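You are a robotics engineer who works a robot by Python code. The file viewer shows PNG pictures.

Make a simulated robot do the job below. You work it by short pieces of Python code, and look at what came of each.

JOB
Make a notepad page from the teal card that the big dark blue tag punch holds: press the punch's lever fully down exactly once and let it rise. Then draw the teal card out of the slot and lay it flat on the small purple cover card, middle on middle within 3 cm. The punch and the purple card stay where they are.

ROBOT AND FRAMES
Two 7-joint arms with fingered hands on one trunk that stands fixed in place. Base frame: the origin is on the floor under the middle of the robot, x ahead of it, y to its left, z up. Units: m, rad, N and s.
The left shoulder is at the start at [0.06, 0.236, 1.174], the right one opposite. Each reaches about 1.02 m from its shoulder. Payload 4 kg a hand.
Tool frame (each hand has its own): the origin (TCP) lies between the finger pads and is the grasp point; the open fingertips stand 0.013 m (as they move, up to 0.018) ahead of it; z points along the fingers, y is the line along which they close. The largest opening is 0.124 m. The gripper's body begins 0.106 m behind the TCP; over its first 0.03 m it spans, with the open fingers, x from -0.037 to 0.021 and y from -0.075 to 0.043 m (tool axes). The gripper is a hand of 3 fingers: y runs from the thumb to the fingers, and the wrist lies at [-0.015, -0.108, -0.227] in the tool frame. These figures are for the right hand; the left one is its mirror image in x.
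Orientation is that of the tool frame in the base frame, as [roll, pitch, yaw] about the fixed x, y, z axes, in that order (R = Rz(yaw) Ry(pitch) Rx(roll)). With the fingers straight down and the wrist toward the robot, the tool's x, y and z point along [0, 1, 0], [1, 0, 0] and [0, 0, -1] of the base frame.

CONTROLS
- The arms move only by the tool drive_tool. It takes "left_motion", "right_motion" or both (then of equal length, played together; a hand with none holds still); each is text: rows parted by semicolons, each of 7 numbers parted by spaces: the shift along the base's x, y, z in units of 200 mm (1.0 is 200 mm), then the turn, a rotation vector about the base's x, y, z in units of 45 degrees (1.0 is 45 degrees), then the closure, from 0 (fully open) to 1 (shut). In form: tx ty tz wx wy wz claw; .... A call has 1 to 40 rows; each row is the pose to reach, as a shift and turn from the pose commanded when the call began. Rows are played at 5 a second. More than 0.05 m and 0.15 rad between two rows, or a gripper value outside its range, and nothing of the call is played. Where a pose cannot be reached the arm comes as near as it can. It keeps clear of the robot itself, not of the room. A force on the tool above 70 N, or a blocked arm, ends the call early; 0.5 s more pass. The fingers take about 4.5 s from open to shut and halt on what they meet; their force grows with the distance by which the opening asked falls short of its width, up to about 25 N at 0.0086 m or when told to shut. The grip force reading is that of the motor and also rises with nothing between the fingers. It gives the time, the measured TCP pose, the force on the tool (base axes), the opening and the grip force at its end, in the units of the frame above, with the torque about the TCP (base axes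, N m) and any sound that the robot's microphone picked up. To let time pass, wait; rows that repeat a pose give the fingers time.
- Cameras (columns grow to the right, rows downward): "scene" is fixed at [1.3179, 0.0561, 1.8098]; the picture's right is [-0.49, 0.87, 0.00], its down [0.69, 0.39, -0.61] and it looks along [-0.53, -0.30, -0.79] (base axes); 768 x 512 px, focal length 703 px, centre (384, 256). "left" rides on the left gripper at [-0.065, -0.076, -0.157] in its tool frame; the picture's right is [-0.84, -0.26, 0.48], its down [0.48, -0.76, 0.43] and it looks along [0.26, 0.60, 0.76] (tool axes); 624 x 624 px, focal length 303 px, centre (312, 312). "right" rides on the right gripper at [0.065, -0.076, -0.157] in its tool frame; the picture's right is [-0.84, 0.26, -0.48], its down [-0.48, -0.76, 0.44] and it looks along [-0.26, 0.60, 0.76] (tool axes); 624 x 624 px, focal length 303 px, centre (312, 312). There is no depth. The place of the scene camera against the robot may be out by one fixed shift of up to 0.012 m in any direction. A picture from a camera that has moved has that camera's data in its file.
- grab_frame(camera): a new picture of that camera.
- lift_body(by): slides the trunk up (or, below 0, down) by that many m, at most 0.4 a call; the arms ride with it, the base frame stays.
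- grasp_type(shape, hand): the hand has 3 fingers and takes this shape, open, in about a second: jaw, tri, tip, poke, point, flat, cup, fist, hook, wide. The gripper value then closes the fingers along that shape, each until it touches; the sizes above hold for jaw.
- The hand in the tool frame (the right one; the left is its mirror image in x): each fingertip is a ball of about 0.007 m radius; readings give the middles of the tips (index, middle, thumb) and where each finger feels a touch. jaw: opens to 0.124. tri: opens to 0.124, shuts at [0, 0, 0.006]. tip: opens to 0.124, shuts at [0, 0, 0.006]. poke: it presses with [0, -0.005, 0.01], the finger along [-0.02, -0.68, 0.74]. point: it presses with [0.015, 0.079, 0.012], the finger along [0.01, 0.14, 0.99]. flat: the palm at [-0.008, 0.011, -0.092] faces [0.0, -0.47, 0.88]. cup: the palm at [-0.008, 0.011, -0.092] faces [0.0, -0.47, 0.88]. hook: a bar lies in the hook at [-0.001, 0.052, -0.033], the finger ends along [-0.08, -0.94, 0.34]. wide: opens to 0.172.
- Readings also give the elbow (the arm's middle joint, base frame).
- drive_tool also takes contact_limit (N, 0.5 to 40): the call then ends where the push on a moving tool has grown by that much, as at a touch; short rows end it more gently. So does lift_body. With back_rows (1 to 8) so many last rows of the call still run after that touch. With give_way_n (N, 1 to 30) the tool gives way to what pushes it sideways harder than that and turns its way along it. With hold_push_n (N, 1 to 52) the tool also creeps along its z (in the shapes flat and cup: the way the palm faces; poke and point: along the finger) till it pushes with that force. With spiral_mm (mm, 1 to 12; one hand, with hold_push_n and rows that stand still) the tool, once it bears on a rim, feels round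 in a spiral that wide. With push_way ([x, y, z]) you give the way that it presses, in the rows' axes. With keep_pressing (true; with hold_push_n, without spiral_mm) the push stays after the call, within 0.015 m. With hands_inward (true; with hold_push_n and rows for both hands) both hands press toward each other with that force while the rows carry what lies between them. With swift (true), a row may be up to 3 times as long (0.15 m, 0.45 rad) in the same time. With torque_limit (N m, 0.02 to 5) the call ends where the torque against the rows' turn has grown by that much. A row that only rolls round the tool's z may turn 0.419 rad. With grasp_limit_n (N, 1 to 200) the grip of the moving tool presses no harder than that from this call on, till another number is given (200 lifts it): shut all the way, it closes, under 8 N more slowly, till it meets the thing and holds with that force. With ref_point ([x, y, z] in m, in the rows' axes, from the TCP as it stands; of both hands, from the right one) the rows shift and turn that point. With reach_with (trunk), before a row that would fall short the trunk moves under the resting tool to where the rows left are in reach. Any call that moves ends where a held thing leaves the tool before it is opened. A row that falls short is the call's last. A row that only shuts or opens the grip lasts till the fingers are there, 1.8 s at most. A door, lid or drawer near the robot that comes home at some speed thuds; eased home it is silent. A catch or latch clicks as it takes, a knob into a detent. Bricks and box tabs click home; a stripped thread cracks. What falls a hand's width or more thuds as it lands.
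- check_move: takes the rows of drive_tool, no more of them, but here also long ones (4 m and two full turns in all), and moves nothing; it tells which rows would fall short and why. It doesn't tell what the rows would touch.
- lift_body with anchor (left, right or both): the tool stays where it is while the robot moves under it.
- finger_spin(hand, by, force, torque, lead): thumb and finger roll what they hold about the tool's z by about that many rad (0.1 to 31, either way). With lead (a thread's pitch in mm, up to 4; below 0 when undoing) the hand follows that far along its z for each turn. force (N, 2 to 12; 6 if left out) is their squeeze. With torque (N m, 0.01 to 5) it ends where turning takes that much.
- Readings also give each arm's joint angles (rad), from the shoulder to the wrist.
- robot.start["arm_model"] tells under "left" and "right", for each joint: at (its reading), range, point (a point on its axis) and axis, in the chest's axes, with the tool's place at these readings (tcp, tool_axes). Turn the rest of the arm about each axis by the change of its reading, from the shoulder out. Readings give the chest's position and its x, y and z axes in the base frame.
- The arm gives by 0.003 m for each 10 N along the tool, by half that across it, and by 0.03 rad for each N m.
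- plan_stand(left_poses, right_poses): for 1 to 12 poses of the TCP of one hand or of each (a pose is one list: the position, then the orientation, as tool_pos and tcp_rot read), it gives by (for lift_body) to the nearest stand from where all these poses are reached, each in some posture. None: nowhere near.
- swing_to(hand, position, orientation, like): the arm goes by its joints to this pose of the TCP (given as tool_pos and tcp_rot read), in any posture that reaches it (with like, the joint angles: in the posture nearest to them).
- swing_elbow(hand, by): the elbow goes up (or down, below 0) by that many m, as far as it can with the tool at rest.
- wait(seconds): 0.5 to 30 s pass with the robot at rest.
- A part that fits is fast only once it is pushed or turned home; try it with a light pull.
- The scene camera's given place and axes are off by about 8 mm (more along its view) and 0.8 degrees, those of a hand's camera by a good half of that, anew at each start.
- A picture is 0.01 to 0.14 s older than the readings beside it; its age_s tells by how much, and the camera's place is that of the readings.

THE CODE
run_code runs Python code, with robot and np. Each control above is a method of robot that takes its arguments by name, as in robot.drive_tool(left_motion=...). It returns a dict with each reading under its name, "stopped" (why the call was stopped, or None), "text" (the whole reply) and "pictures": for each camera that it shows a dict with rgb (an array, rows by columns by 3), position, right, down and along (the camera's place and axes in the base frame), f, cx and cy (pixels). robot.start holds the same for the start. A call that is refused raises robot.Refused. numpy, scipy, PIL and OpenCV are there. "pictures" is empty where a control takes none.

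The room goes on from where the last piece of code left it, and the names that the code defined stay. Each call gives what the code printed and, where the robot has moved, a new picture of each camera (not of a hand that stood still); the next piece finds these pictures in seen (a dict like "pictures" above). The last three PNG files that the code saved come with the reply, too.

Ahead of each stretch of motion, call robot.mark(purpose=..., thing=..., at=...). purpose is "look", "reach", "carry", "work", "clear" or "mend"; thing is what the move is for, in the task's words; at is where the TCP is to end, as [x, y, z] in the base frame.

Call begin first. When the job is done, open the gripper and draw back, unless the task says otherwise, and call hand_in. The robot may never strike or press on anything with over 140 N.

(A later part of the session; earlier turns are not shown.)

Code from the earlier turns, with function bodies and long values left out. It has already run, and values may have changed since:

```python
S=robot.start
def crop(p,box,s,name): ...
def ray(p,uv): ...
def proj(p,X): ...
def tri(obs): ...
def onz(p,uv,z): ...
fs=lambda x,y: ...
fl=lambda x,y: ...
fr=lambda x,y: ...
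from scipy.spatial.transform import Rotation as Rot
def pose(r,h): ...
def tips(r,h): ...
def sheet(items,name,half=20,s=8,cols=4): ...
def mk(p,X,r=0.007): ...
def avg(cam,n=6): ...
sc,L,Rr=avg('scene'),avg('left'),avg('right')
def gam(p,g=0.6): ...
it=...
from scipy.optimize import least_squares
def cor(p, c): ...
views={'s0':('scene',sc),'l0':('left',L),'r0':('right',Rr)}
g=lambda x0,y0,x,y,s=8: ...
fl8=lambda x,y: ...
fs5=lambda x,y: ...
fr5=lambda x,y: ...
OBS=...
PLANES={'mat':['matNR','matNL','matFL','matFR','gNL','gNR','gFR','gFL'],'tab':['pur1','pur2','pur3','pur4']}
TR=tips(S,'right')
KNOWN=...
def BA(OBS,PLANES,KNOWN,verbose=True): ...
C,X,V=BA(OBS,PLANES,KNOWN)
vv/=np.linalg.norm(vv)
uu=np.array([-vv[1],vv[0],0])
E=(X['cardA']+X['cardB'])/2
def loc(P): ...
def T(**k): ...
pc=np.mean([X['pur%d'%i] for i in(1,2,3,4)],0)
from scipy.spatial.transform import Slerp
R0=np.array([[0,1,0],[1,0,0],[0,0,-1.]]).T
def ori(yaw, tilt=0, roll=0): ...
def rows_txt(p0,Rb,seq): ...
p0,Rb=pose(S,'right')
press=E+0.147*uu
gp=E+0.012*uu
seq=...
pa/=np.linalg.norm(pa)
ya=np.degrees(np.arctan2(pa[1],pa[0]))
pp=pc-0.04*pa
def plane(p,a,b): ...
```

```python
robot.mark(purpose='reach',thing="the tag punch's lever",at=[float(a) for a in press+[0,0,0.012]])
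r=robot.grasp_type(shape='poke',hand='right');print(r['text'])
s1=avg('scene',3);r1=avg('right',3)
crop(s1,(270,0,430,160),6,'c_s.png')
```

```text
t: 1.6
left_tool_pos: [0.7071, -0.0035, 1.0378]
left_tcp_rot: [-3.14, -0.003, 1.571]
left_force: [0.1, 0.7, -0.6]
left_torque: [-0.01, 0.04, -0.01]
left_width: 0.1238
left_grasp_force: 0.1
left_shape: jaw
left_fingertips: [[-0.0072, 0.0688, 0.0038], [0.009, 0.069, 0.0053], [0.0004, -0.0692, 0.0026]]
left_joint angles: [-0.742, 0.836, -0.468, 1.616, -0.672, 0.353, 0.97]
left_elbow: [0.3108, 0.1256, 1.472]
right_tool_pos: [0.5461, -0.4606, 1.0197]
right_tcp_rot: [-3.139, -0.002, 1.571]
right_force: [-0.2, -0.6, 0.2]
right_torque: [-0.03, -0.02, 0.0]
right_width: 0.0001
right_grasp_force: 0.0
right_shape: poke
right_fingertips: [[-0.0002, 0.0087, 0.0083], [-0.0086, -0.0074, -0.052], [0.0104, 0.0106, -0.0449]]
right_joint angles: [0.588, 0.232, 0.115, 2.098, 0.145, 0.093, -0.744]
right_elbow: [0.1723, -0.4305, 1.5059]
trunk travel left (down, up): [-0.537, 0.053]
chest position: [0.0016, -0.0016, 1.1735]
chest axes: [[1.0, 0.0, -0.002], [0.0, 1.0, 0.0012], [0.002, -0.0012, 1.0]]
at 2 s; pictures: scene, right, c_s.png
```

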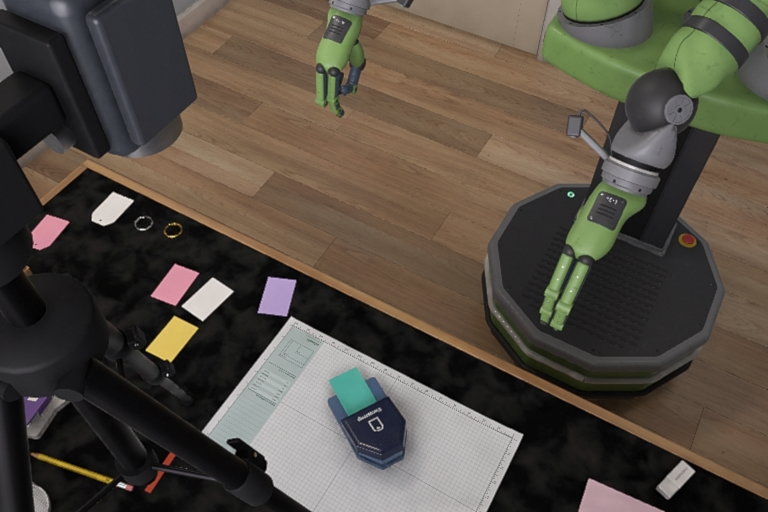

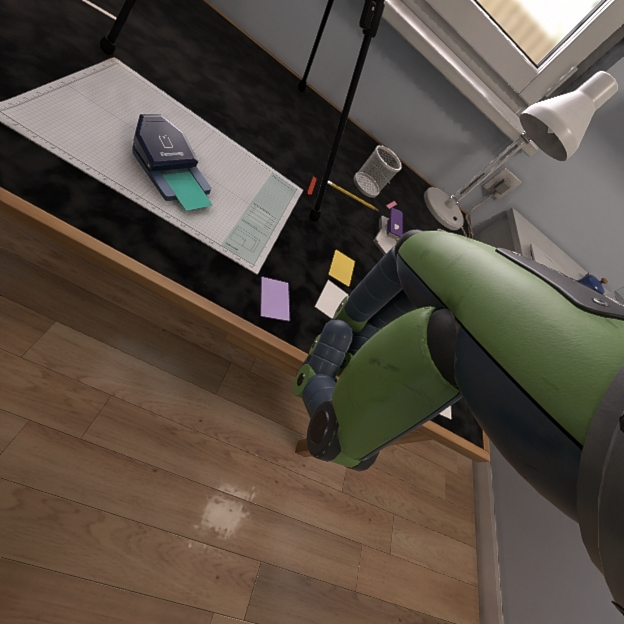

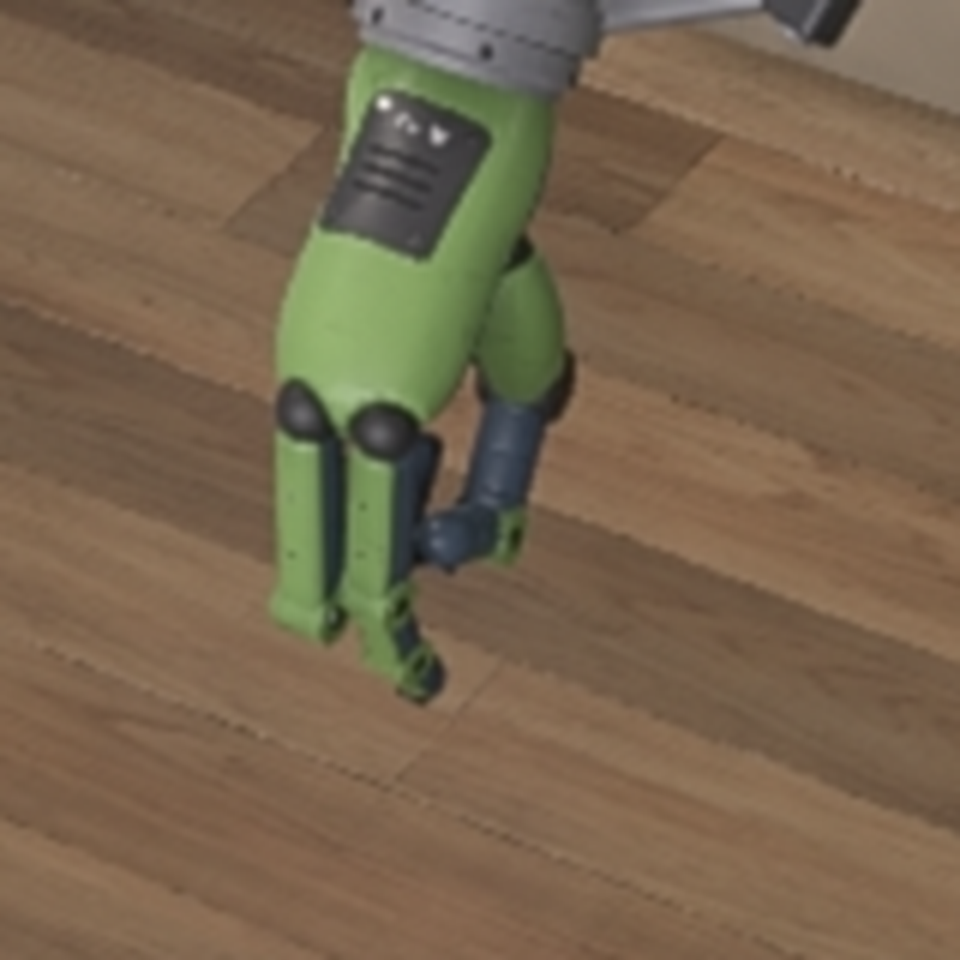

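```python
def smooth(t): return t*t*(3-2*t)
def line(pa_,Ra,pb,Rb_,n,ca=0,cb=None,bow=0.0):
    cb=ca if cb is None else cb
    sl=Slerp([0,1],Rot.from_matrix([Ra,Rb_]));out=[]
    for i in range(1,n+1):
        s=smooth(i/n);out.append((pa_+(pb-pa_)*s+np.array([0,0,bow*4*s*(1-s)]),sl(s).as_matrix(),ca+(cb-ca)*i/n))
    return out
def show(r):
    for k in r:
        if k in('t','stopped','chest position') or (k.startswith('right') ) or 'sound' in k: print(k,r[k])
    print([l for l in r['text'].split('\n') if not l.startswith(('left','right','chest','trunk','t:'))])
p0,Rb=pose(r,'right')
Rp=ori(0,30);tipl=np.array([0,0.003,0.009])
tgt=press+[0,0,0.007+0.03]-Rp@tipl
seq=line(p0,Rb,tgt,Rp,18,bow=0.03)
r=robot.drive_tool(right_motion=rows_txt(p0,Rb,seq));show(r);print(tgt,np.round(tips(r,'right'),4))
```

```text
stopped None
t 6.5
right_tool_pos [0.9348, -0.1535, 0.8519]
right_tcp_rot [2.619, 0.005, 1.57]
right_force [0.4, -0.6, -0.3]
right_torque [0.01, -0.04, 0.0]
right_width 0.0001
right_grasp_force 0.1
right_shape poke
right_fingertips [[0.0004, -0.0005, 0.0059], [-0.0079, -0.0081, -0.057], [0.0075, 0.0055, -0.0475]]
right_joint angles [0.016, 1.306, 0.04, 1.127, 0.302, -0.511, -0.632]
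right_elbow [0.4549, -0.2627, 1.2333]
right joints allow a turn about the tool's z of [1.047, -1.396]
chest position [0.0035, -0.0011, 1.1729]
[]
[ 0.93620052 -0.15310791  0.85079423] [[ 0.9373 -0.1531  0.8465]
 [ 0.8993 -0.1611  0.8973]
 [ 0.9159 -0.1458  0.8958]]
at 6 s; pictures: scene, right
```

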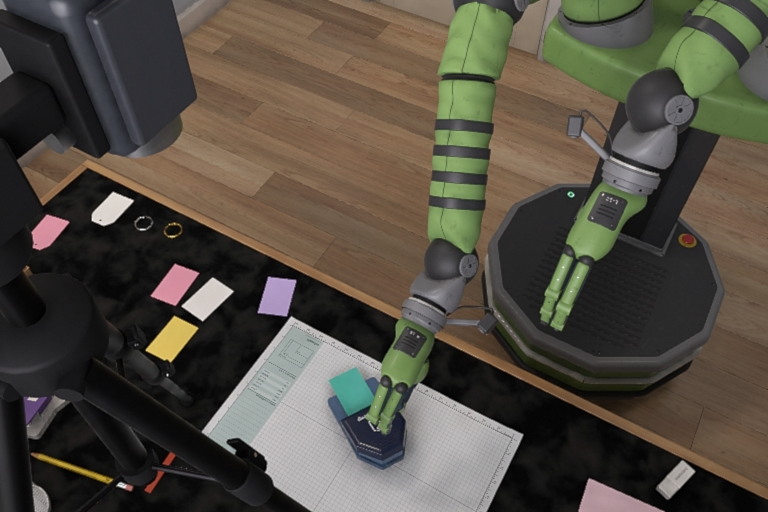

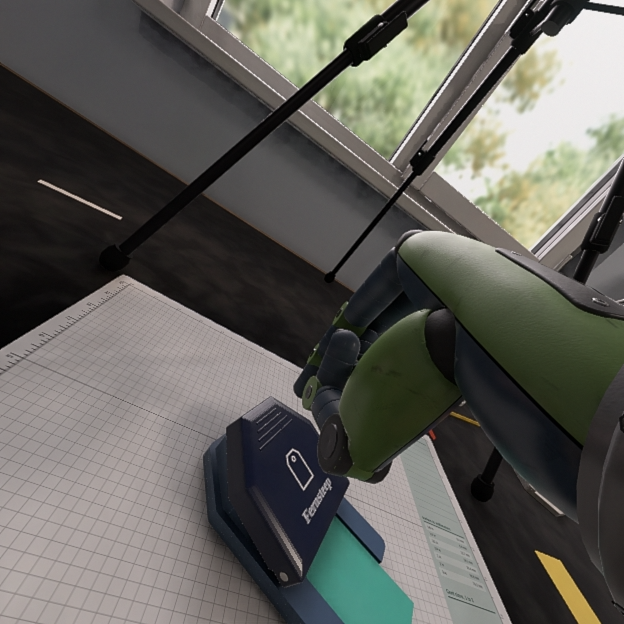

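```python
s2,l2,r2=avg('scene',4),avg('left',4),avg('right',4);rd2=r
crop(gam(r2),(195,385,425,624),5,'c_r.png')
crop(gam(l2),(385,135,624,315),5,'c_l.png')
v=cor(r2,C['right'])
it=[(gam(r2,.8),proj(v,X[n]),[proj(v,X[n])]) for n in('hole','iconA','iconB','matFL','gFL','cardB')]
it+=[(s2,mk(V['s0'],tips(r,'right')[0]),[mk(V['s0'],tips(r,'right')[0])]),(l2,mk(cor(l2,C['left']),tips(r,'right')[0]),[mk(cor(l2,C['left']),tips(r,'right')[0])])]
sheet(it,'tips.png')
```

```text
at 6 s; pictures: c_r.png, c_l.png, tips.png
```

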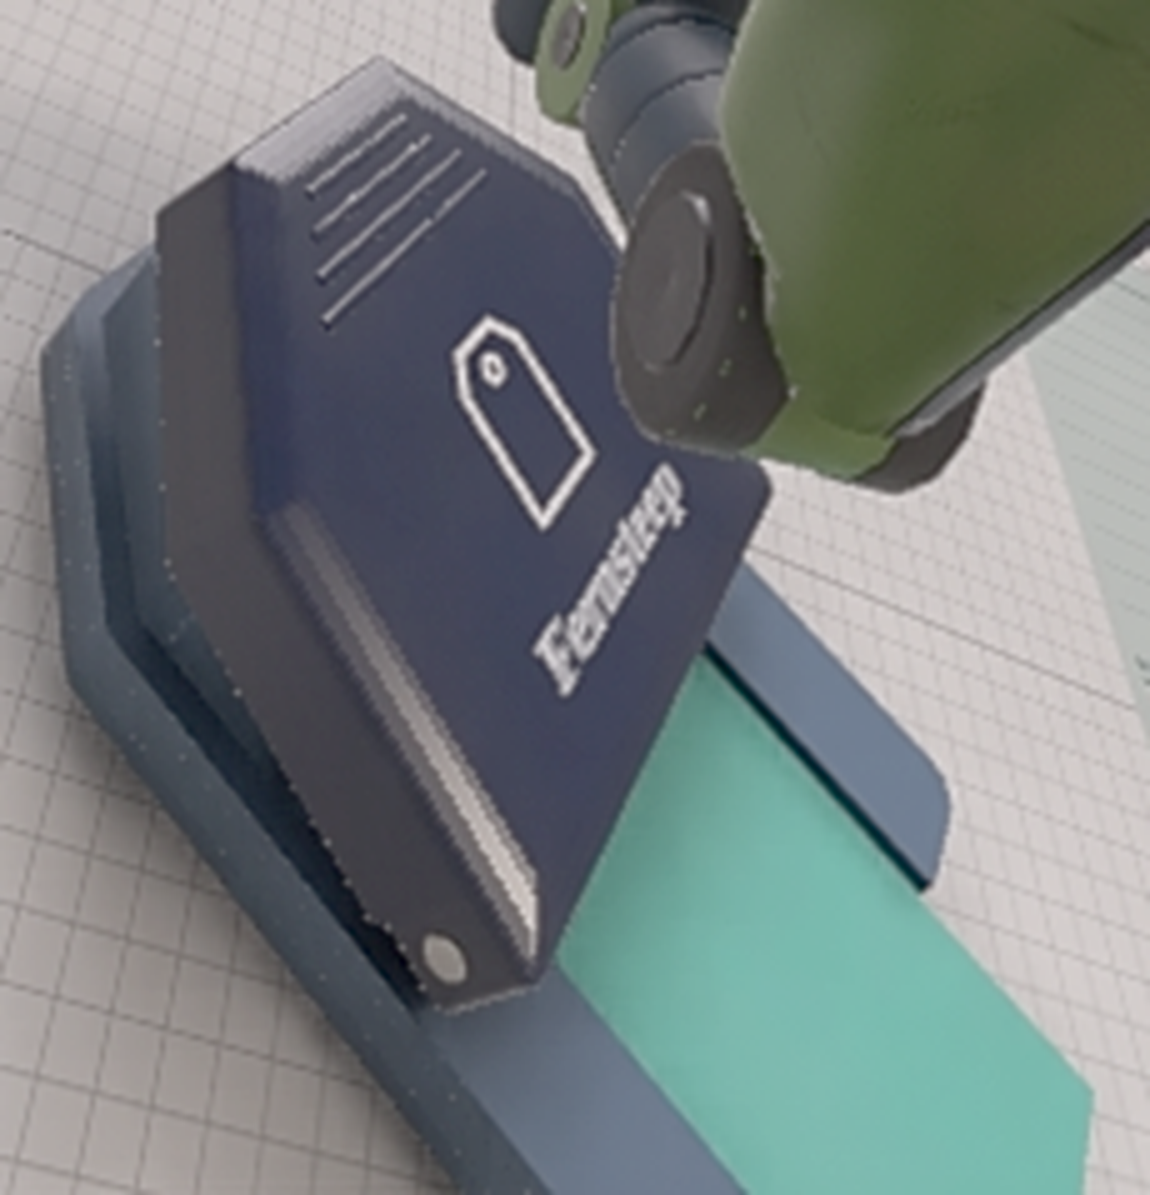

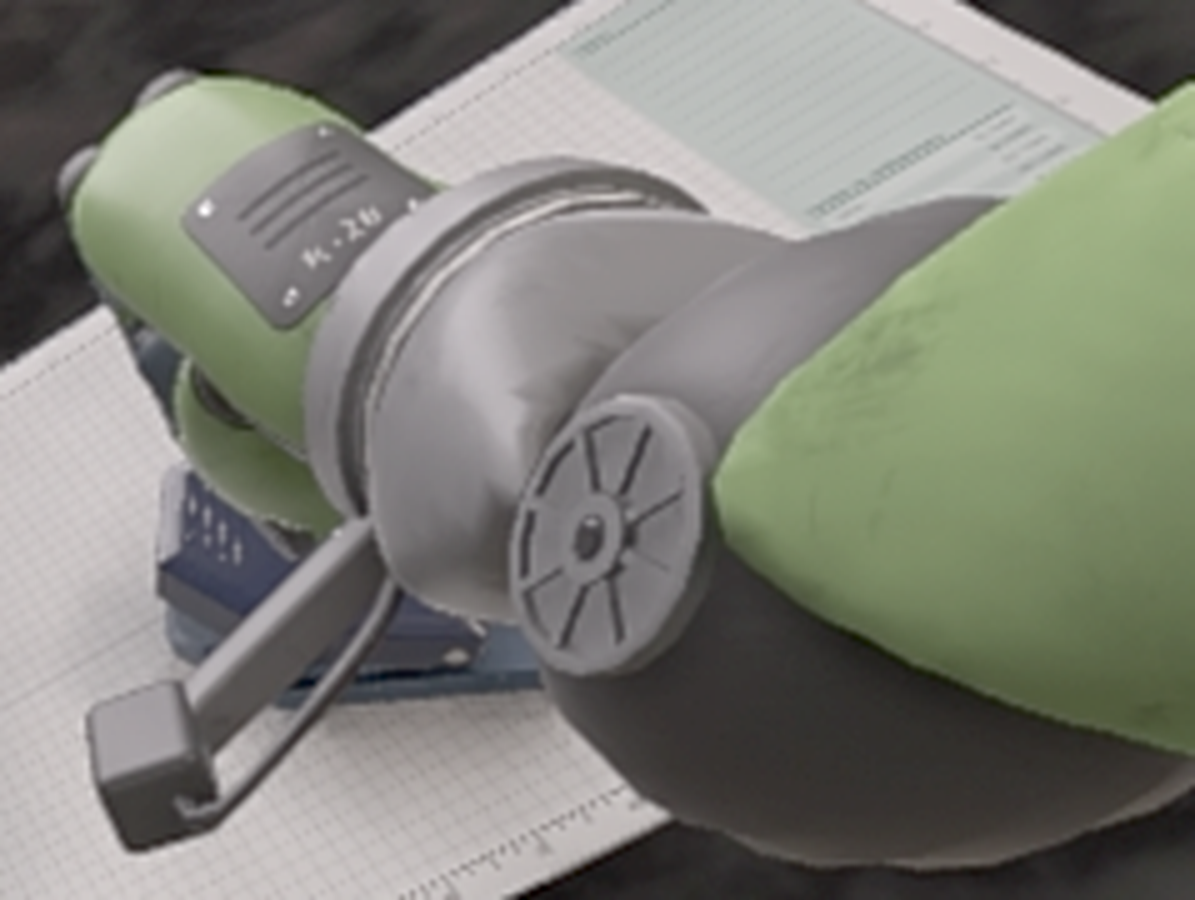

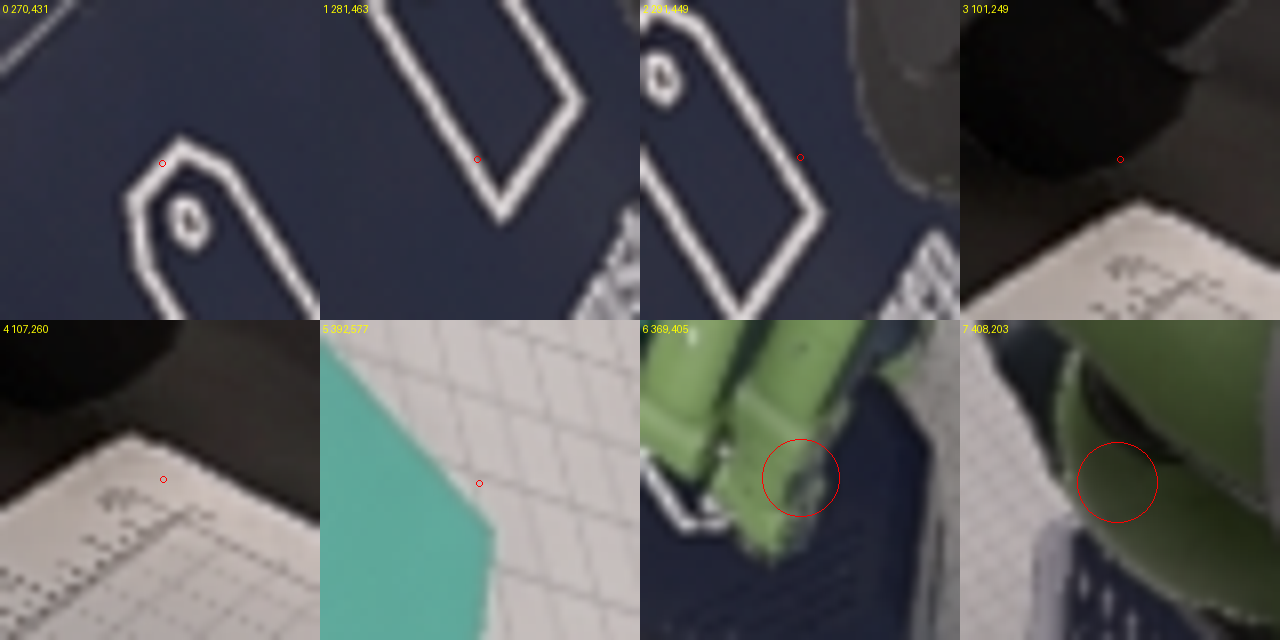

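```python
views['r2']=('right',r2)
f2=lambda x,y:(195+x/5,385+y/5)
OBS['hole']['r2']=g(270,431,188,223);OBS['iconA']['r2']=g(281,463,502,213);OBS['iconB']['r2']=g(291,449,818,213)
OBS['matFL']['r2']=g(101,249,1140,198);OBS['gFL']['r2']=g(107,260,184,516);OBS['cardB']['r2']=g(392,577,497,532)
OBS['pin']={'l0':fl8(566,573),'r0':fr(264,523),'r2':f2(445,959)}
OBS['baseB']={'l0':fl8(926,238),'r0':fr(708,727),'s0':fs(210,358),'r2':f2(935,880)}
OBS['baseA']={'l0':fl8(948,488),'r0':fr(485,765),'s0':fs(442,242)}
def BA(OBS,PLANES,KNOWN,verbose=True,ZK={}):
    names=list(OBS);cams=['scene','left','right'];pl=list(PLANES);hv=[v for v in views if views[v][0]!='scene']
    X0=[tri([(views[v][1],np.array(uv)) for v,uv in OBS[n].items()])[0] for n in names]
    n1=18+3*len(names);n2=n1+len(pl)
    x0=np.r_[np.zeros(18),np.ravel(X0),[0.755]*len(pl),np.zeros(6*len(hv))]
    def un(x):
        C={c:x[6*i:6*i+6] for i,c in enumerate(cams)};D={v:x[n2+6*i:n2+6*i+6] for i,v in enumerate(hv)}
        V={v:cor(p,C[c]+D.get(v,0)) for v,(c,p) in views.items()}
        return C,D,V,dict(zip(names,x[18:n1].reshape(-1,3)))
    def res(x):
        C,D,V,X=un(x);r=[]
        for n in names:
            for v,uv in OBS[n].items(): r+=list((proj(V[v],X[n])-uv)/0.4)
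        for i,k in enumerate(pl):
            r+=[(X[n][2]-x[n1+i])/0.0002 for n in PLANES[k]]
        for v,Xk,uv,s in KNOWN: r+=list((proj(V[v],Xk)-uv)/s)
        r+=list(C['scene']/np.r_[.007,.007,.01,.008,.008,.008])
        for c in('left','right'): r+=list(C[c]/np.r_[.003,.003,.004,.006,.006,.006])
        for v in D: r+=list(D[v]/np.r_[.0005,.0005,.0005,.0015,.0015,.0015])
        for n,(z,s) in ZK.items(): r.append((X[n][2]-z)/s)
        return np.array(r)
    s=least_squares(res,x0,x_scale=0.01,loss='soft_l1',f_scale=2);x=s.x
    cov=np.linalg.inv(s.jac.T@s.jac);sd=np.sqrt(np.diag(cov));C,D,V,X=un(x)
    if verbose:
        for c in C: print(c,np.round(C[c],4))
        for c in D: print(c,np.round(D[c],4))
        for i,n in enumerate(names): print(n,np.round(X[n],4),np.round(sd[18+3*i:21+3*i]*1000,1),{v:tuple(np.round(proj(V[v],X[n])-uv,1).tolist()) for v,uv in OBS[n].items()})
        print(dict(zip(pl,np.round(x[n1:n2],4))),'cost',s.cost)
    return C,X,V
C,X,V=BA(OBS,PLANES,KNOWN)
def frame():
    global E,uu,vv
    vv=X['cardB']-X['cardA'];print('w',np.linalg.norm(vv));vv[2]=0;vv/=np.linalg.norm(vv);uu=np.array([-vv[1],vv[0],0]);E=(X['cardA']+X['cardB'])/2
    print(E,uu,vv,np.degrees(np.arctan2(vv[1],vv[0])))
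frame()
for n in('hole','iconA','iconB','pin','baseA','baseB'):print(n,loc(X[n]))
print('tipA',T(l0=fl8(128,408),r0=fr(222,135),r2=f2(278,186)))
print('tipB',T(l0=fl8(135,278),r0=fr(365,135),s0=fs(570,808),r2=f2(405,88)))
print('rib4A',T(r0=fr(243,194),r2=f2(326,324)))
print('rib4B',T(r0=fr(417,194),r2=f2(485,173)))
```

```text
scene [ 0.0008 -0.0056  0.0212 -0.0007 -0.0029  0.0027]
left [-0.0007  0.0029  0.0022  0.006   0.0055  0.0062]
right [ 0.0035 -0.0035 -0.0011 -0.0002  0.0001 -0.0047]
l0 [-0.      0.0001  0.      0.0003  0.0003  0.0003]
r0 [ 0.0001  0.0002  0.0001 -0.0004  0.     -0.0001]
r2 [ 0.     -0.0003 -0.0001  0.0004 -0.     -0.0002]
cardA [ 0.8437 -0.2677  0.7714] [1.9 1.9 2.9] {'s0': (0.0, -0.2), 'l0': (-0.1, 0.2), 'r0': (0.3, -0.0)}
cardB [ 0.8872 -0.2939  0.7715] [1.9 2.  2.9] {'s0': (-0.0, -0.1), 'l0': (-0.1, 0.0), 'r0': (0.0, 0.1), 'r2': (0.0, -0.0)}
hole [ 0.9293 -0.1765  0.8026] [1.9 1.9 2.8] {'s0': (0.4, -0.2), 'l0': (0.1, -0.5), 'r0': (0.1, 0.5), 'r2': (-0.2, -0.2)}
iconA [ 0.9139 -0.1873  0.7989] [1.9 1.9 2.8] {'s0': (-0.4, -0.3), 'l0': (-0.4, 0.0), 'r0': (-0.0, 0.0), 'r2': (-0.0, 0.1)}
iconB [ 0.9268 -0.1952  0.7985] [1.9 1.9 2.8] {'s0': (0.0, -0.0), 'l0': (-0.1, 0.4), 'r0': (0.2, 0.1), 'r2': (0.1, -0.1)}
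matNR [ 0.81   -0.419   0.7639] [1.9 2.1 2.9] {'s0': (0.1, 0.2), 'r0': (0.1, 0.2)}
matNL [0.8145 0.0159 0.7639] [2.1 1.9 2.9] {'s0': (-0.3, 0.6), 'l0': (0.2, 0.5)}
matFL [1.0946 0.0141 0.7639] [2.9 2.2 2.9] {'l0': (0.2, 0.0), 'r0': (0.0, -0.0), 'r2': (-0.0, -0.1)}
matFR [ 1.0932 -0.42    0.7638] [2.5 2.5 2.9] {'l0': (0.1, -0.2), 'r0': (-0.3, -0.2)}
gNL [0.8279 0.0029 0.7638] [2.1 1.9 2.9] {'s0': (0.1, -0.4), 'l0': (-0.2, -0.3)}
gNR [ 0.8245 -0.4057  0.7639] [1.9 2.1 2.9] {'s0': (-0.2, -0.0), 'r0': (-0.3, 0.0)}
gFR [ 1.0795 -0.407   0.7639] [2.4 2.4 2.9] {'l0': (-0.1, 0.0), 'r0': (0.0, 0.1)}
gFL [1.0822e+00 7.0000e-04 7.6380e-01] [2.8 2.1 2.9] {'l0': (0.2, -0.3), 'r0': (-0.1, -0.2), 'r2': (-0.1, 0.1)}
pur1 [ 0.8135 -0.4264  0.7606] [2.  2.1 2.9] {'s0': (-0.1, -0.3), 'r0': (-0.1, -0.2)}
pur2 [ 0.8332 -0.4753  0.7605] [2.  2.2 2.9] {'s0': (-0.1, -0.3), 'r0': (-0.0, -0.3)}
pur3 [ 0.7594 -0.5046  0.7606] [2.1 2.2 2.9] {'s0': (0.2, 0.4), 'r0': (0.2, 0.3)}
pur4 [ 0.7404 -0.4552  0.7606] [2.  2.1 2.9] {'s0': (-0.1, 0.3), 'r0': (-0.1, 0.2)}
pin [ 0.8738 -0.1848  0.784 ] [1.9 1.8 2.8] {'l0': (0.1, 0.0), 'r0': (-0.1, 0.1), 'r2': (0.0, -0.1)}
baseB [ 0.9042 -0.2684  0.7746] [1.9 1.9 2.9] {'l0': (0.1, 0.1), 'r0': (0.2, -0.4), 's0': (0.1, 0.5), 'r2': (0.1, 0.1)}
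baseA [ 0.8588 -0.2416  0.7738] [1.9 1.9 2.9] {'l0': (0.2, -0.1), 'r0': (-0.1, -0.0), 's0': (0.1, 0.2)}
{'mat': np.float64(0.7639), 'tab': np.float64(0.7606)} cost 21.080368711684667
w 0.05074149155877167
[ 0.86544861 -0.280835    0.77145594] [0.51616883 0.85648686 0.        ] [ 0.85648686 -0.51616883  0.        ] -31.075613341953908
hole [1.223e-01 8.000e-04 8.026e-01]
iconA [ 0.1051 -0.0068  0.7989]
iconB [0.105  0.0083 0.7985]
pin [ 0.0866 -0.0424  0.784 ]
baseA [ 0.0301 -0.0259  0.7738]
baseB [0.0306 0.0268 0.7746]
tipA (array([ 0.9332, -0.1387,  0.8122]), array([ 0.1568, -0.0153,  0.8122]), [array([-0.2,  0.1]), array([ 0. , -0.1]), array([0.2, 0.3])])
tipB (array([ 0.961 , -0.1538,  0.8111]), array([0.1581, 0.0163, 0.8111]), [array([-0.5,  0.1]), array([0.6, 0.2]), array([-0. , -0.6]), array([-1.3, -0.1])])
rib4A (array([ 0.9206, -0.1495,  0.8107]), array([ 0.141 , -0.0206,  0.8107]), [array([-0.8,  0.8]), array([ 1.7, -2.6])])
rib4B (array([ 0.9522, -0.1688,  0.8119]), array([0.1408, 0.0165, 0.8119]), [array([-0.2,  0.1]), array([ 0.2, -0.5])])
at 6 s; pictures: none, as the robot has not moved
```

```python
p0,Rb=pose(r,'right');tipl=np.array(r['right_fingertips'][0])
cmd=tgt.copy()
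ball=E+0.147*uu;ball[2]=0.809+0.007
a=ball-Rp@tipl+np.array([0.001,0,0])
seq=[(cmd+(a+[0,0,0.012]-cmd)*s,Rp,0) for s in(0.25,0.5,0.75,1)]+[(a+[0,0,0.012-0.002*i],Rp,0) for i in range(1,11)]
robot.mark(purpose='reach',thing="the tag punch's lever",at=[float(x) for x in a])
r=robot.drive_tool(right_motion=rows_txt(cmd,Rp,seq),contact_limit=2.0);show(r);print(a,np.round(tips(r,'right'),4),loc(tips(r,'right')[0]))
s3,r3=avg('scene',3),avg('right',3);rd3=r
crop(gam(r3),(175,330,435,624),4,'c_r.png')
```

```text
stopped stopped in row 12 (right hand): the force on the tool changed by as much as was asked; the commanded pose now lies on the row's line, as far along as the tool got
t 9.4
right_tool_pos [0.9374, -0.1542, 0.8222]
right_tcp_rot [2.619, 0.005, 1.57]
right_force [0.7, -0.5, 0.1]
right_torque [0.04, -0.01, 0.01]
right_width 0.0001
right_grasp_force 0.1
right_shape poke
right_fingertips [[0.0004, -0.0005, 0.0059], [-0.0079, -0.0081, -0.057], [0.0075, 0.0055, -0.0475]]
right_touch [[0.003, 0.0001, 0.0134], None, None]
right_joint angles [0.037, 1.372, 0.045, 1.063, 0.262, -0.51, -0.611]
right_elbow [0.4584, -0.2606, 1.2064]
right joints allow a turn about the tool's z of [1.222, -0.524]
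chest position [0.0034, -0.0011, 1.1729]
["stopped in row 12 (right hand): the force on the tool changed by as much as was asked; the commanded pose now lies on the row's line, as far along as the tool got"]
[ 0.93980844 -0.15533144  0.82135955] [[ 0.9399 -0.1538  0.8168]
 [ 0.9019 -0.1618  0.8676]
 [ 0.9185 -0.1465  0.8661]] [ 0.1472 -0.0018  0.8168]
at 9 s; pictures: scene, right, c_r.png
```

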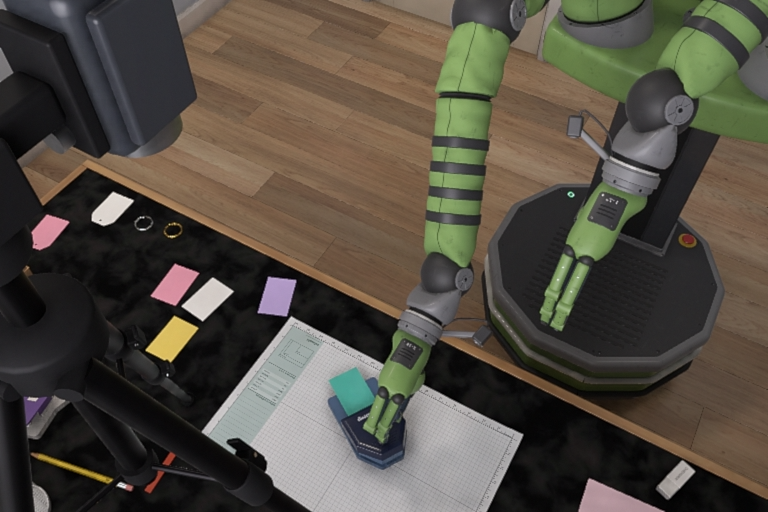

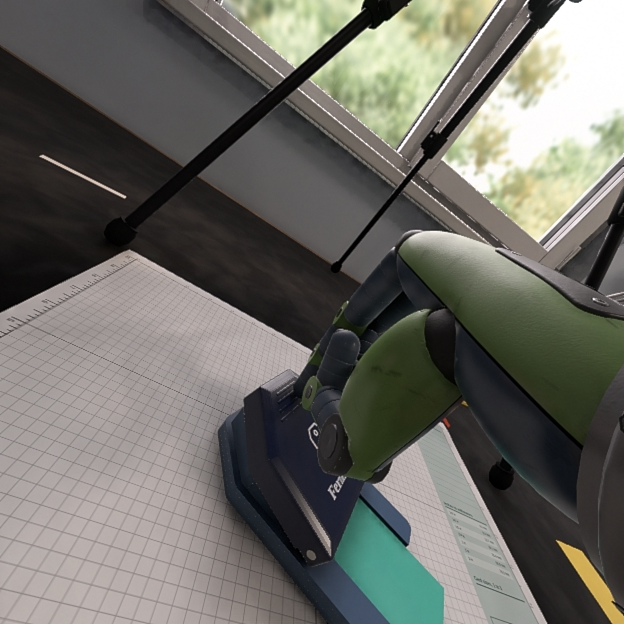

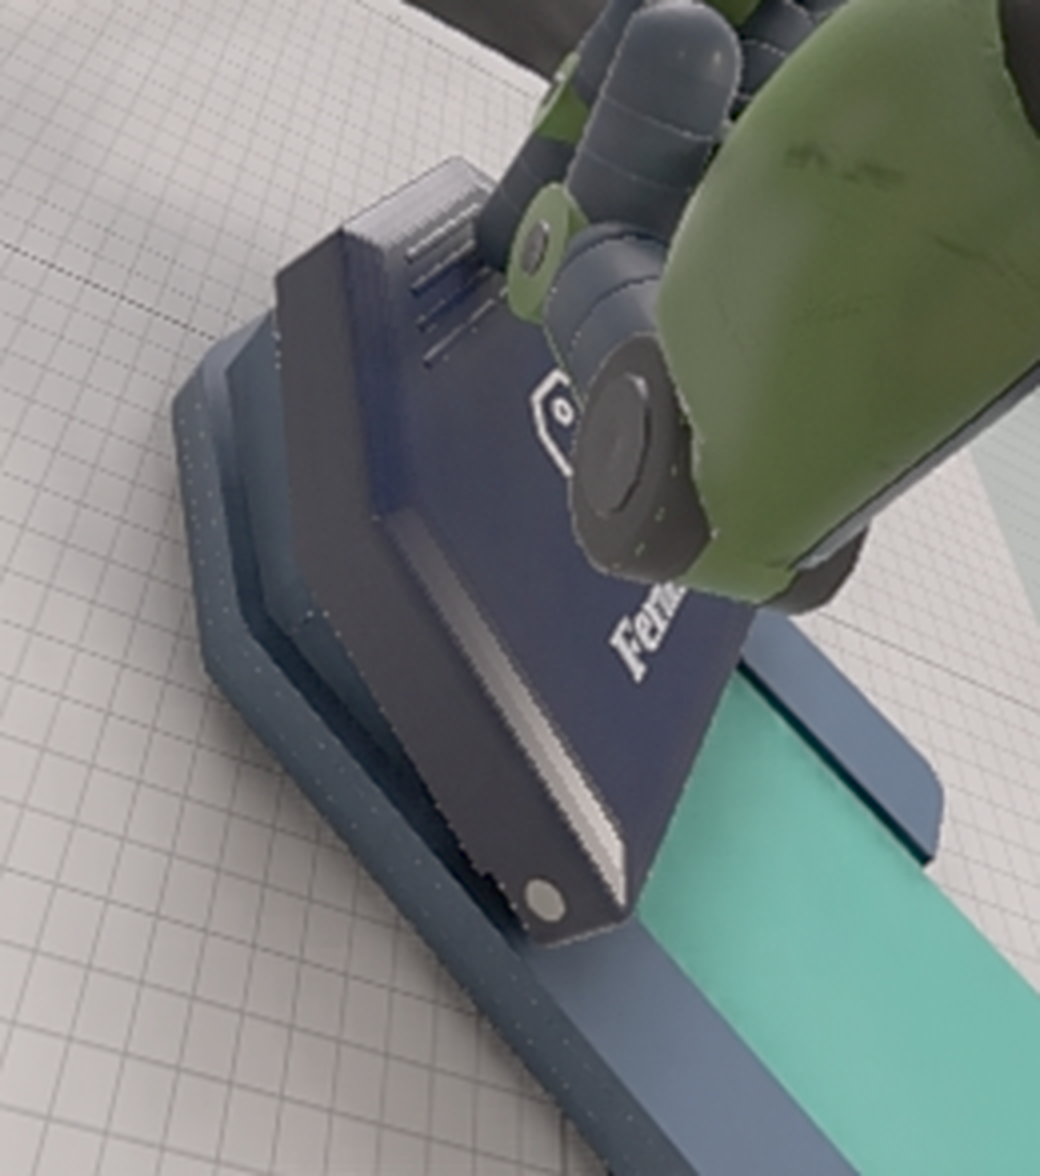

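```python
pt0=np.array(r['right_tool_pos'])
def arc(d):
    # horizontal travel of the ball centre along uu for a drop d
    s0,h0=0.0606,0.0328;d=min(d,0.016);return np.sqrt(s0**2+h0**2-(h0-d)**2)-s0
def off(d): return 0.8*arc(d*0.85)*uu+np.array([0,0,-d])
robot.mark(purpose='work',thing="the tag punch's lever",at=[float(x) for x in pt0+off(0.016)])
dcur=0
def pressto(d,step=0.002):
    global dcur,r
    n=max(1,int(np.ceil(abs(d-dcur)/step)))
    seq=[(off(dcur+(d-dcur)*i/n),Rp,0) for i in range(1,n+1)]
    r=robot.drive_tool(right_motion=rows_txt(off(dcur),Rp,seq));dcur=d;show(r);print('ball',loc(tips(r,'right')[0]))
pressto(0.016)
r4=avg('right',3);crop(gam(r4),(175,330,435,624),4,'c_r.png')
```

```text
stopped None
t 11.4
right_tool_pos [0.941, -0.151, 0.8114]
right_tcp_rot [2.612, 0.005, 1.572]
right_force [-2.3, -2.2, 8.7]
right_torque [0.01, -0.05, 0.0]
right_width 0.0001
right_grasp_force 0.0
right_shape poke
right_fingertips [[0.0004, -0.0005, 0.0059], [-0.0079, -0.0081, -0.057], [0.0075, 0.0055, -0.0475]]
right_touch [[0.0033, 0.0007, 0.0123], None, None]
right_joint angles [0.035, 1.412, 0.044, 1.016, 0.26, -0.504, -0.609]
right_elbow [0.4573, -0.2537, 1.1934]
right joints allow a turn about the tool's z of [1.222, -0.524]
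chest position [0.0032, 0.0001, 1.1741]
[]
ball [ 1.518e-01 -3.000e-04  8.061e-01]
at 12 s; pictures: scene, right, c_r.png
```

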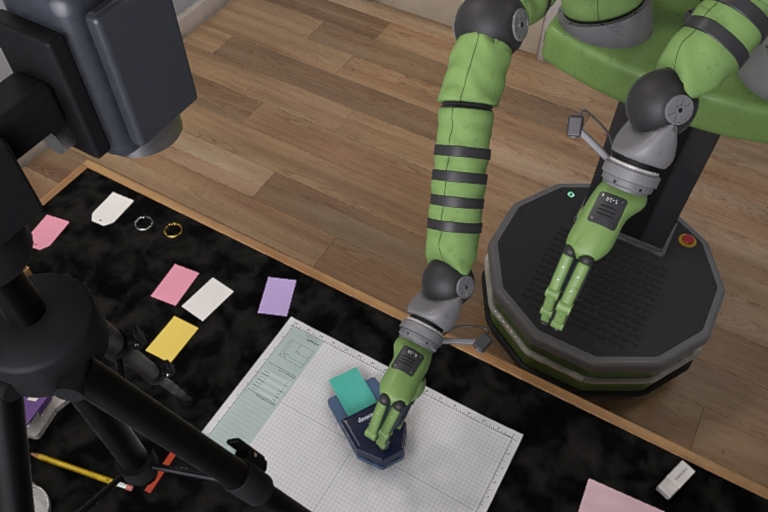

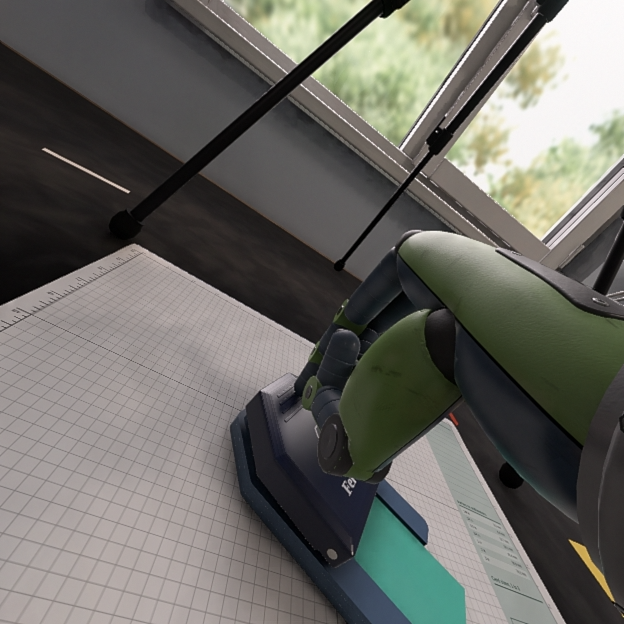

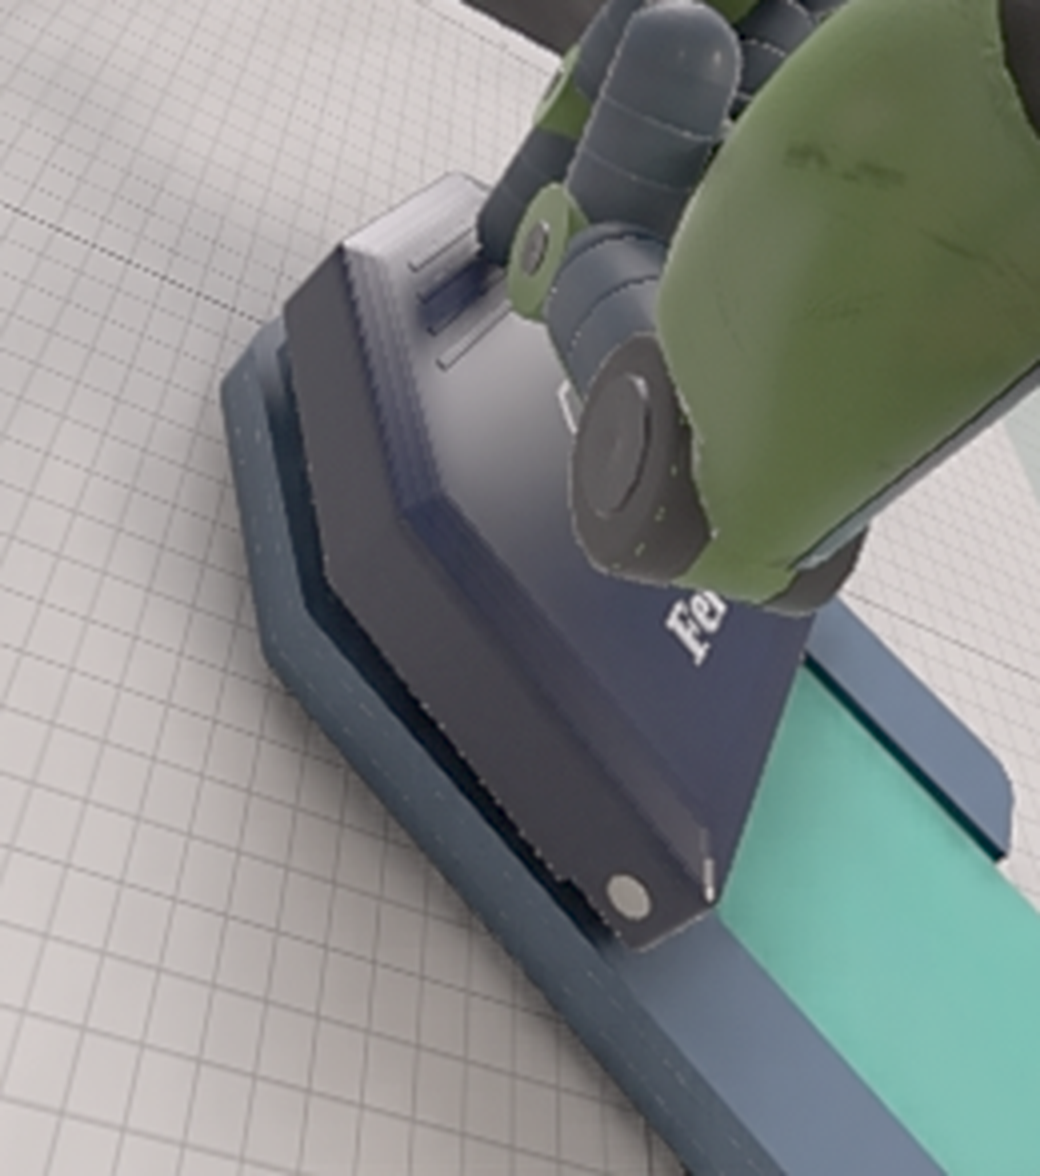

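```python
robot.mark(purpose='work',thing="the tag punch's lever",at=[0.942,-0.150,0.806])
pressto(0.029)
r5=avg('right',3);crop(gam(r5),(175,330,435,624),4,'c_r.png')
```

```text
stopped None
t 13.5
right_tool_pos [0.9424, -0.1499, 0.8069]
right_tcp_rot [2.605, 0.002, 1.568]
right_force [-4.9, 0.6, 20.5]
right_torque [0.04, -0.07, 0.01]
right_width 0.0001
right_grasp_force 0.0
right_shape poke
right_fingertips [[0.0006, -0.001, 0.0046], [-0.0079, -0.0081, -0.057], [0.0075, 0.0055, -0.0475]]
right_touch [[0.0028, -0.0005, 0.0127], None, None]
right_joint angles [0.04, 1.435, 0.047, 0.99, 0.243, -0.506, -0.597]
right_elbow [0.459, -0.2529, 1.1838]
right joints allow a turn about the tool's z of [1.047, -0.524]
chest position [0.0015, 0.0003, 1.1735]
['heard: thud']
ball [ 1.531e-01 -7.000e-04  8.024e-01]
at 14 s; pictures: scene, right, c_r.png
```

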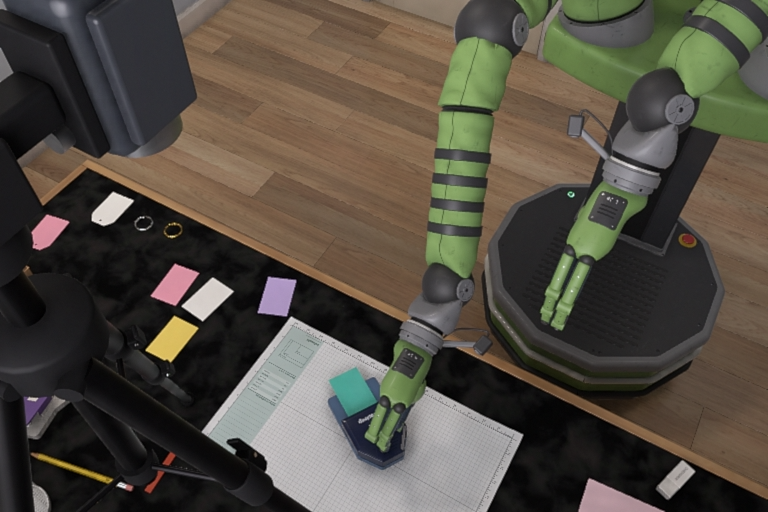

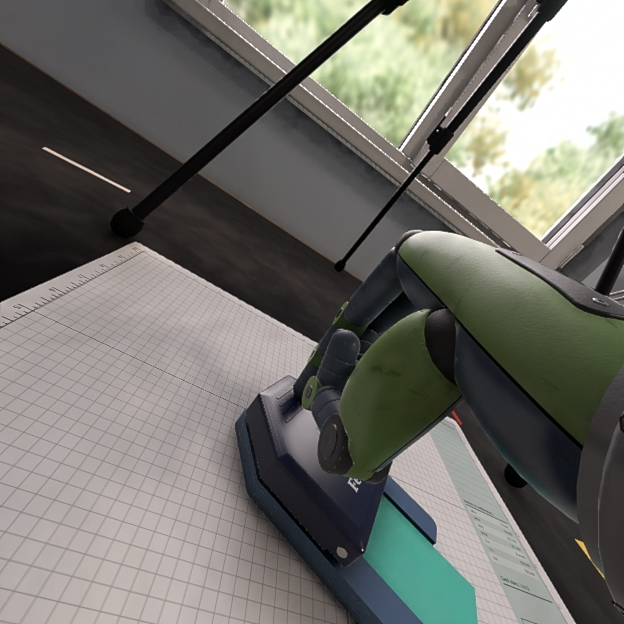

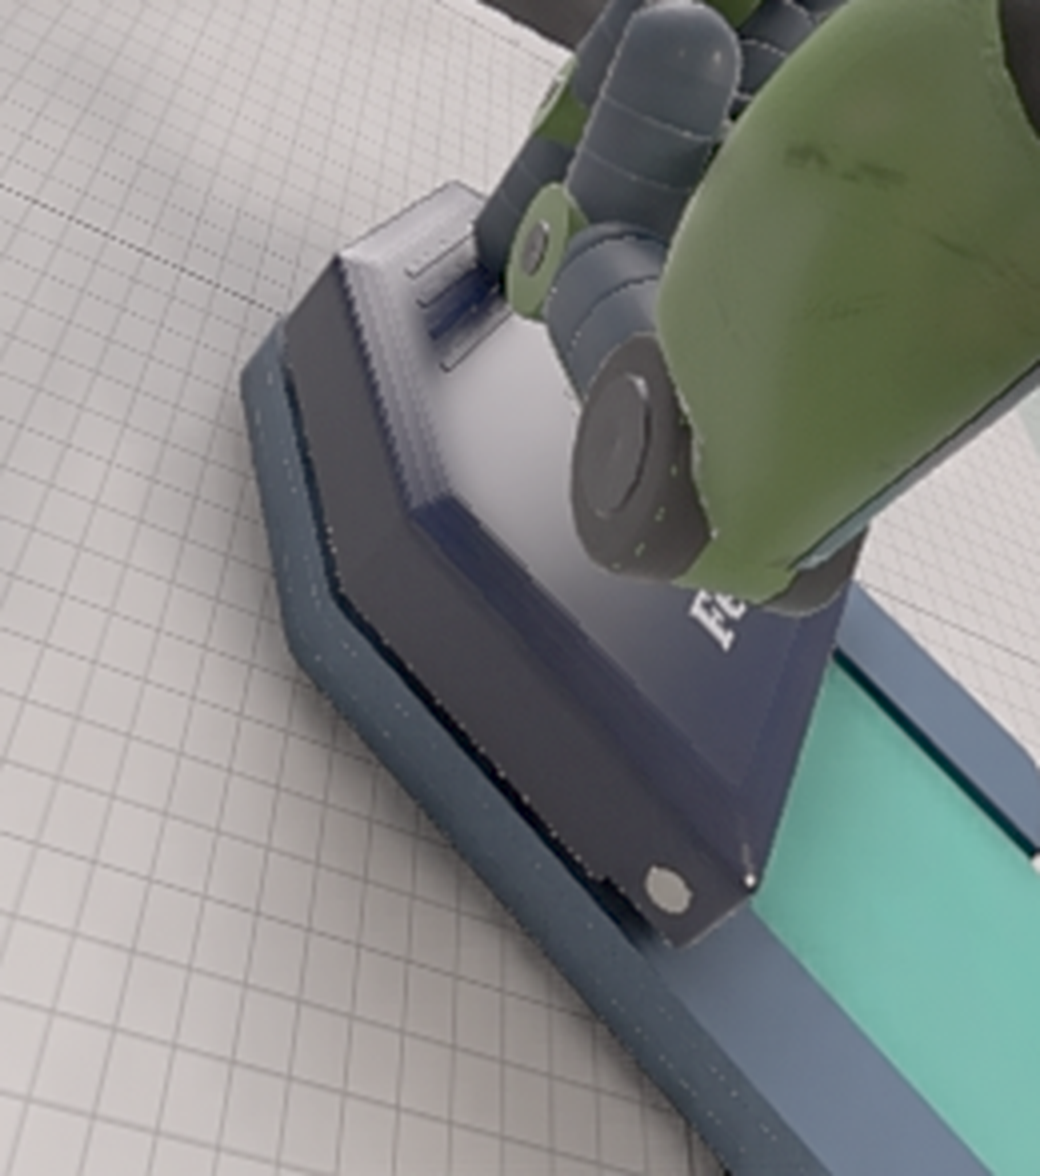

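```python
f4=lambda x,y:(175+x/4,330+y/4)
V3,V4,V5=[cor(p,C['right']) for p in(r3,r4,r5)]
# lever outer top corner at the tip, A side
K,e=tri([(V['r2'],np.array(f2(232,164))),(V3,np.array(f4(342,230))),(V['r0'],np.array(fr(197,115))),(V['l0'],np.array(fl8(90,432)))]);print(loc(K),e)
for nm,v,uv,pin in(('3',V3,f4(342,230),f4(545,900)),('4',V4,f4(342,244),f4(628,896)),('5',V5,f4(335,255),f4(668,890))):
    dp=proj(v,X['pin'])-pin
    best=min(((np.linalg.norm(proj(v,X['pin']+Rot.from_rotvec(-vv*np.radians(a)).apply(K-X['pin']))-dp-uv),a) for a in np.arange(-5,25,0.1)))
    print(nm,np.round(dp,1),best)
print('slope up',np.degrees(np.arctan2(0.8116-0.7987,0.1575-0.105)))
```

```text
[ 0.163  -0.0176  0.8108] [array([-0.5,  0.4]), array([-0.1, -1.3]), array([-0.4,  0.3]), array([ 0.3, -0.5])]
3 [ 0.2 -3.2] (np.float64(1.4706093752893883), np.float64(-0.6000000000000156))
4 [-0.   1.3] (np.float64(0.18788479583852602), np.float64(8.799999999999951))
5 [-1.1  0.8] (np.float64(1.1675827510858694), np.float64(13.699999999999932))
slope up 13.80490241212437
at 14 s; pictures: none, as the robot has not moved
```

```python
pressto(0.034,step=0.0025)
r6=avg('right',3);crop(gam(r6),(175,330,435,624),4,'c_r.png')
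```

```text
stopped None
t 14.7
right_tool_pos [0.9437, -0.1502, 0.8055]
right_tcp_rot [2.601, 0.001, 1.569]
right_force [-8.2, -1.7, 26.6]
right_torque [0.08, -0.09, -0.01]
right_width 0.0001
right_grasp_force 0.0
right_shape poke
right_fingertips [[0.0002, -0.0006, 0.0044], [-0.0079, -0.0081, -0.057], [0.0075, 0.0055, -0.0475]]
right_touch [[0.0028, -0.0002, 0.0118], None, None]
right_joint angles [0.04, 1.442, 0.047, 0.979, 0.241, -0.508, -0.595]
right_elbow [0.4584, -0.254, 1.1827]
right joints allow a turn about the tool's z of [1.047, -0.524]
chest position [0.0023, 0.0002, 1.1736]
[]
ball [0.1533 0.001  0.8014]
at 15 s; pictures: scene, c_r.png
```

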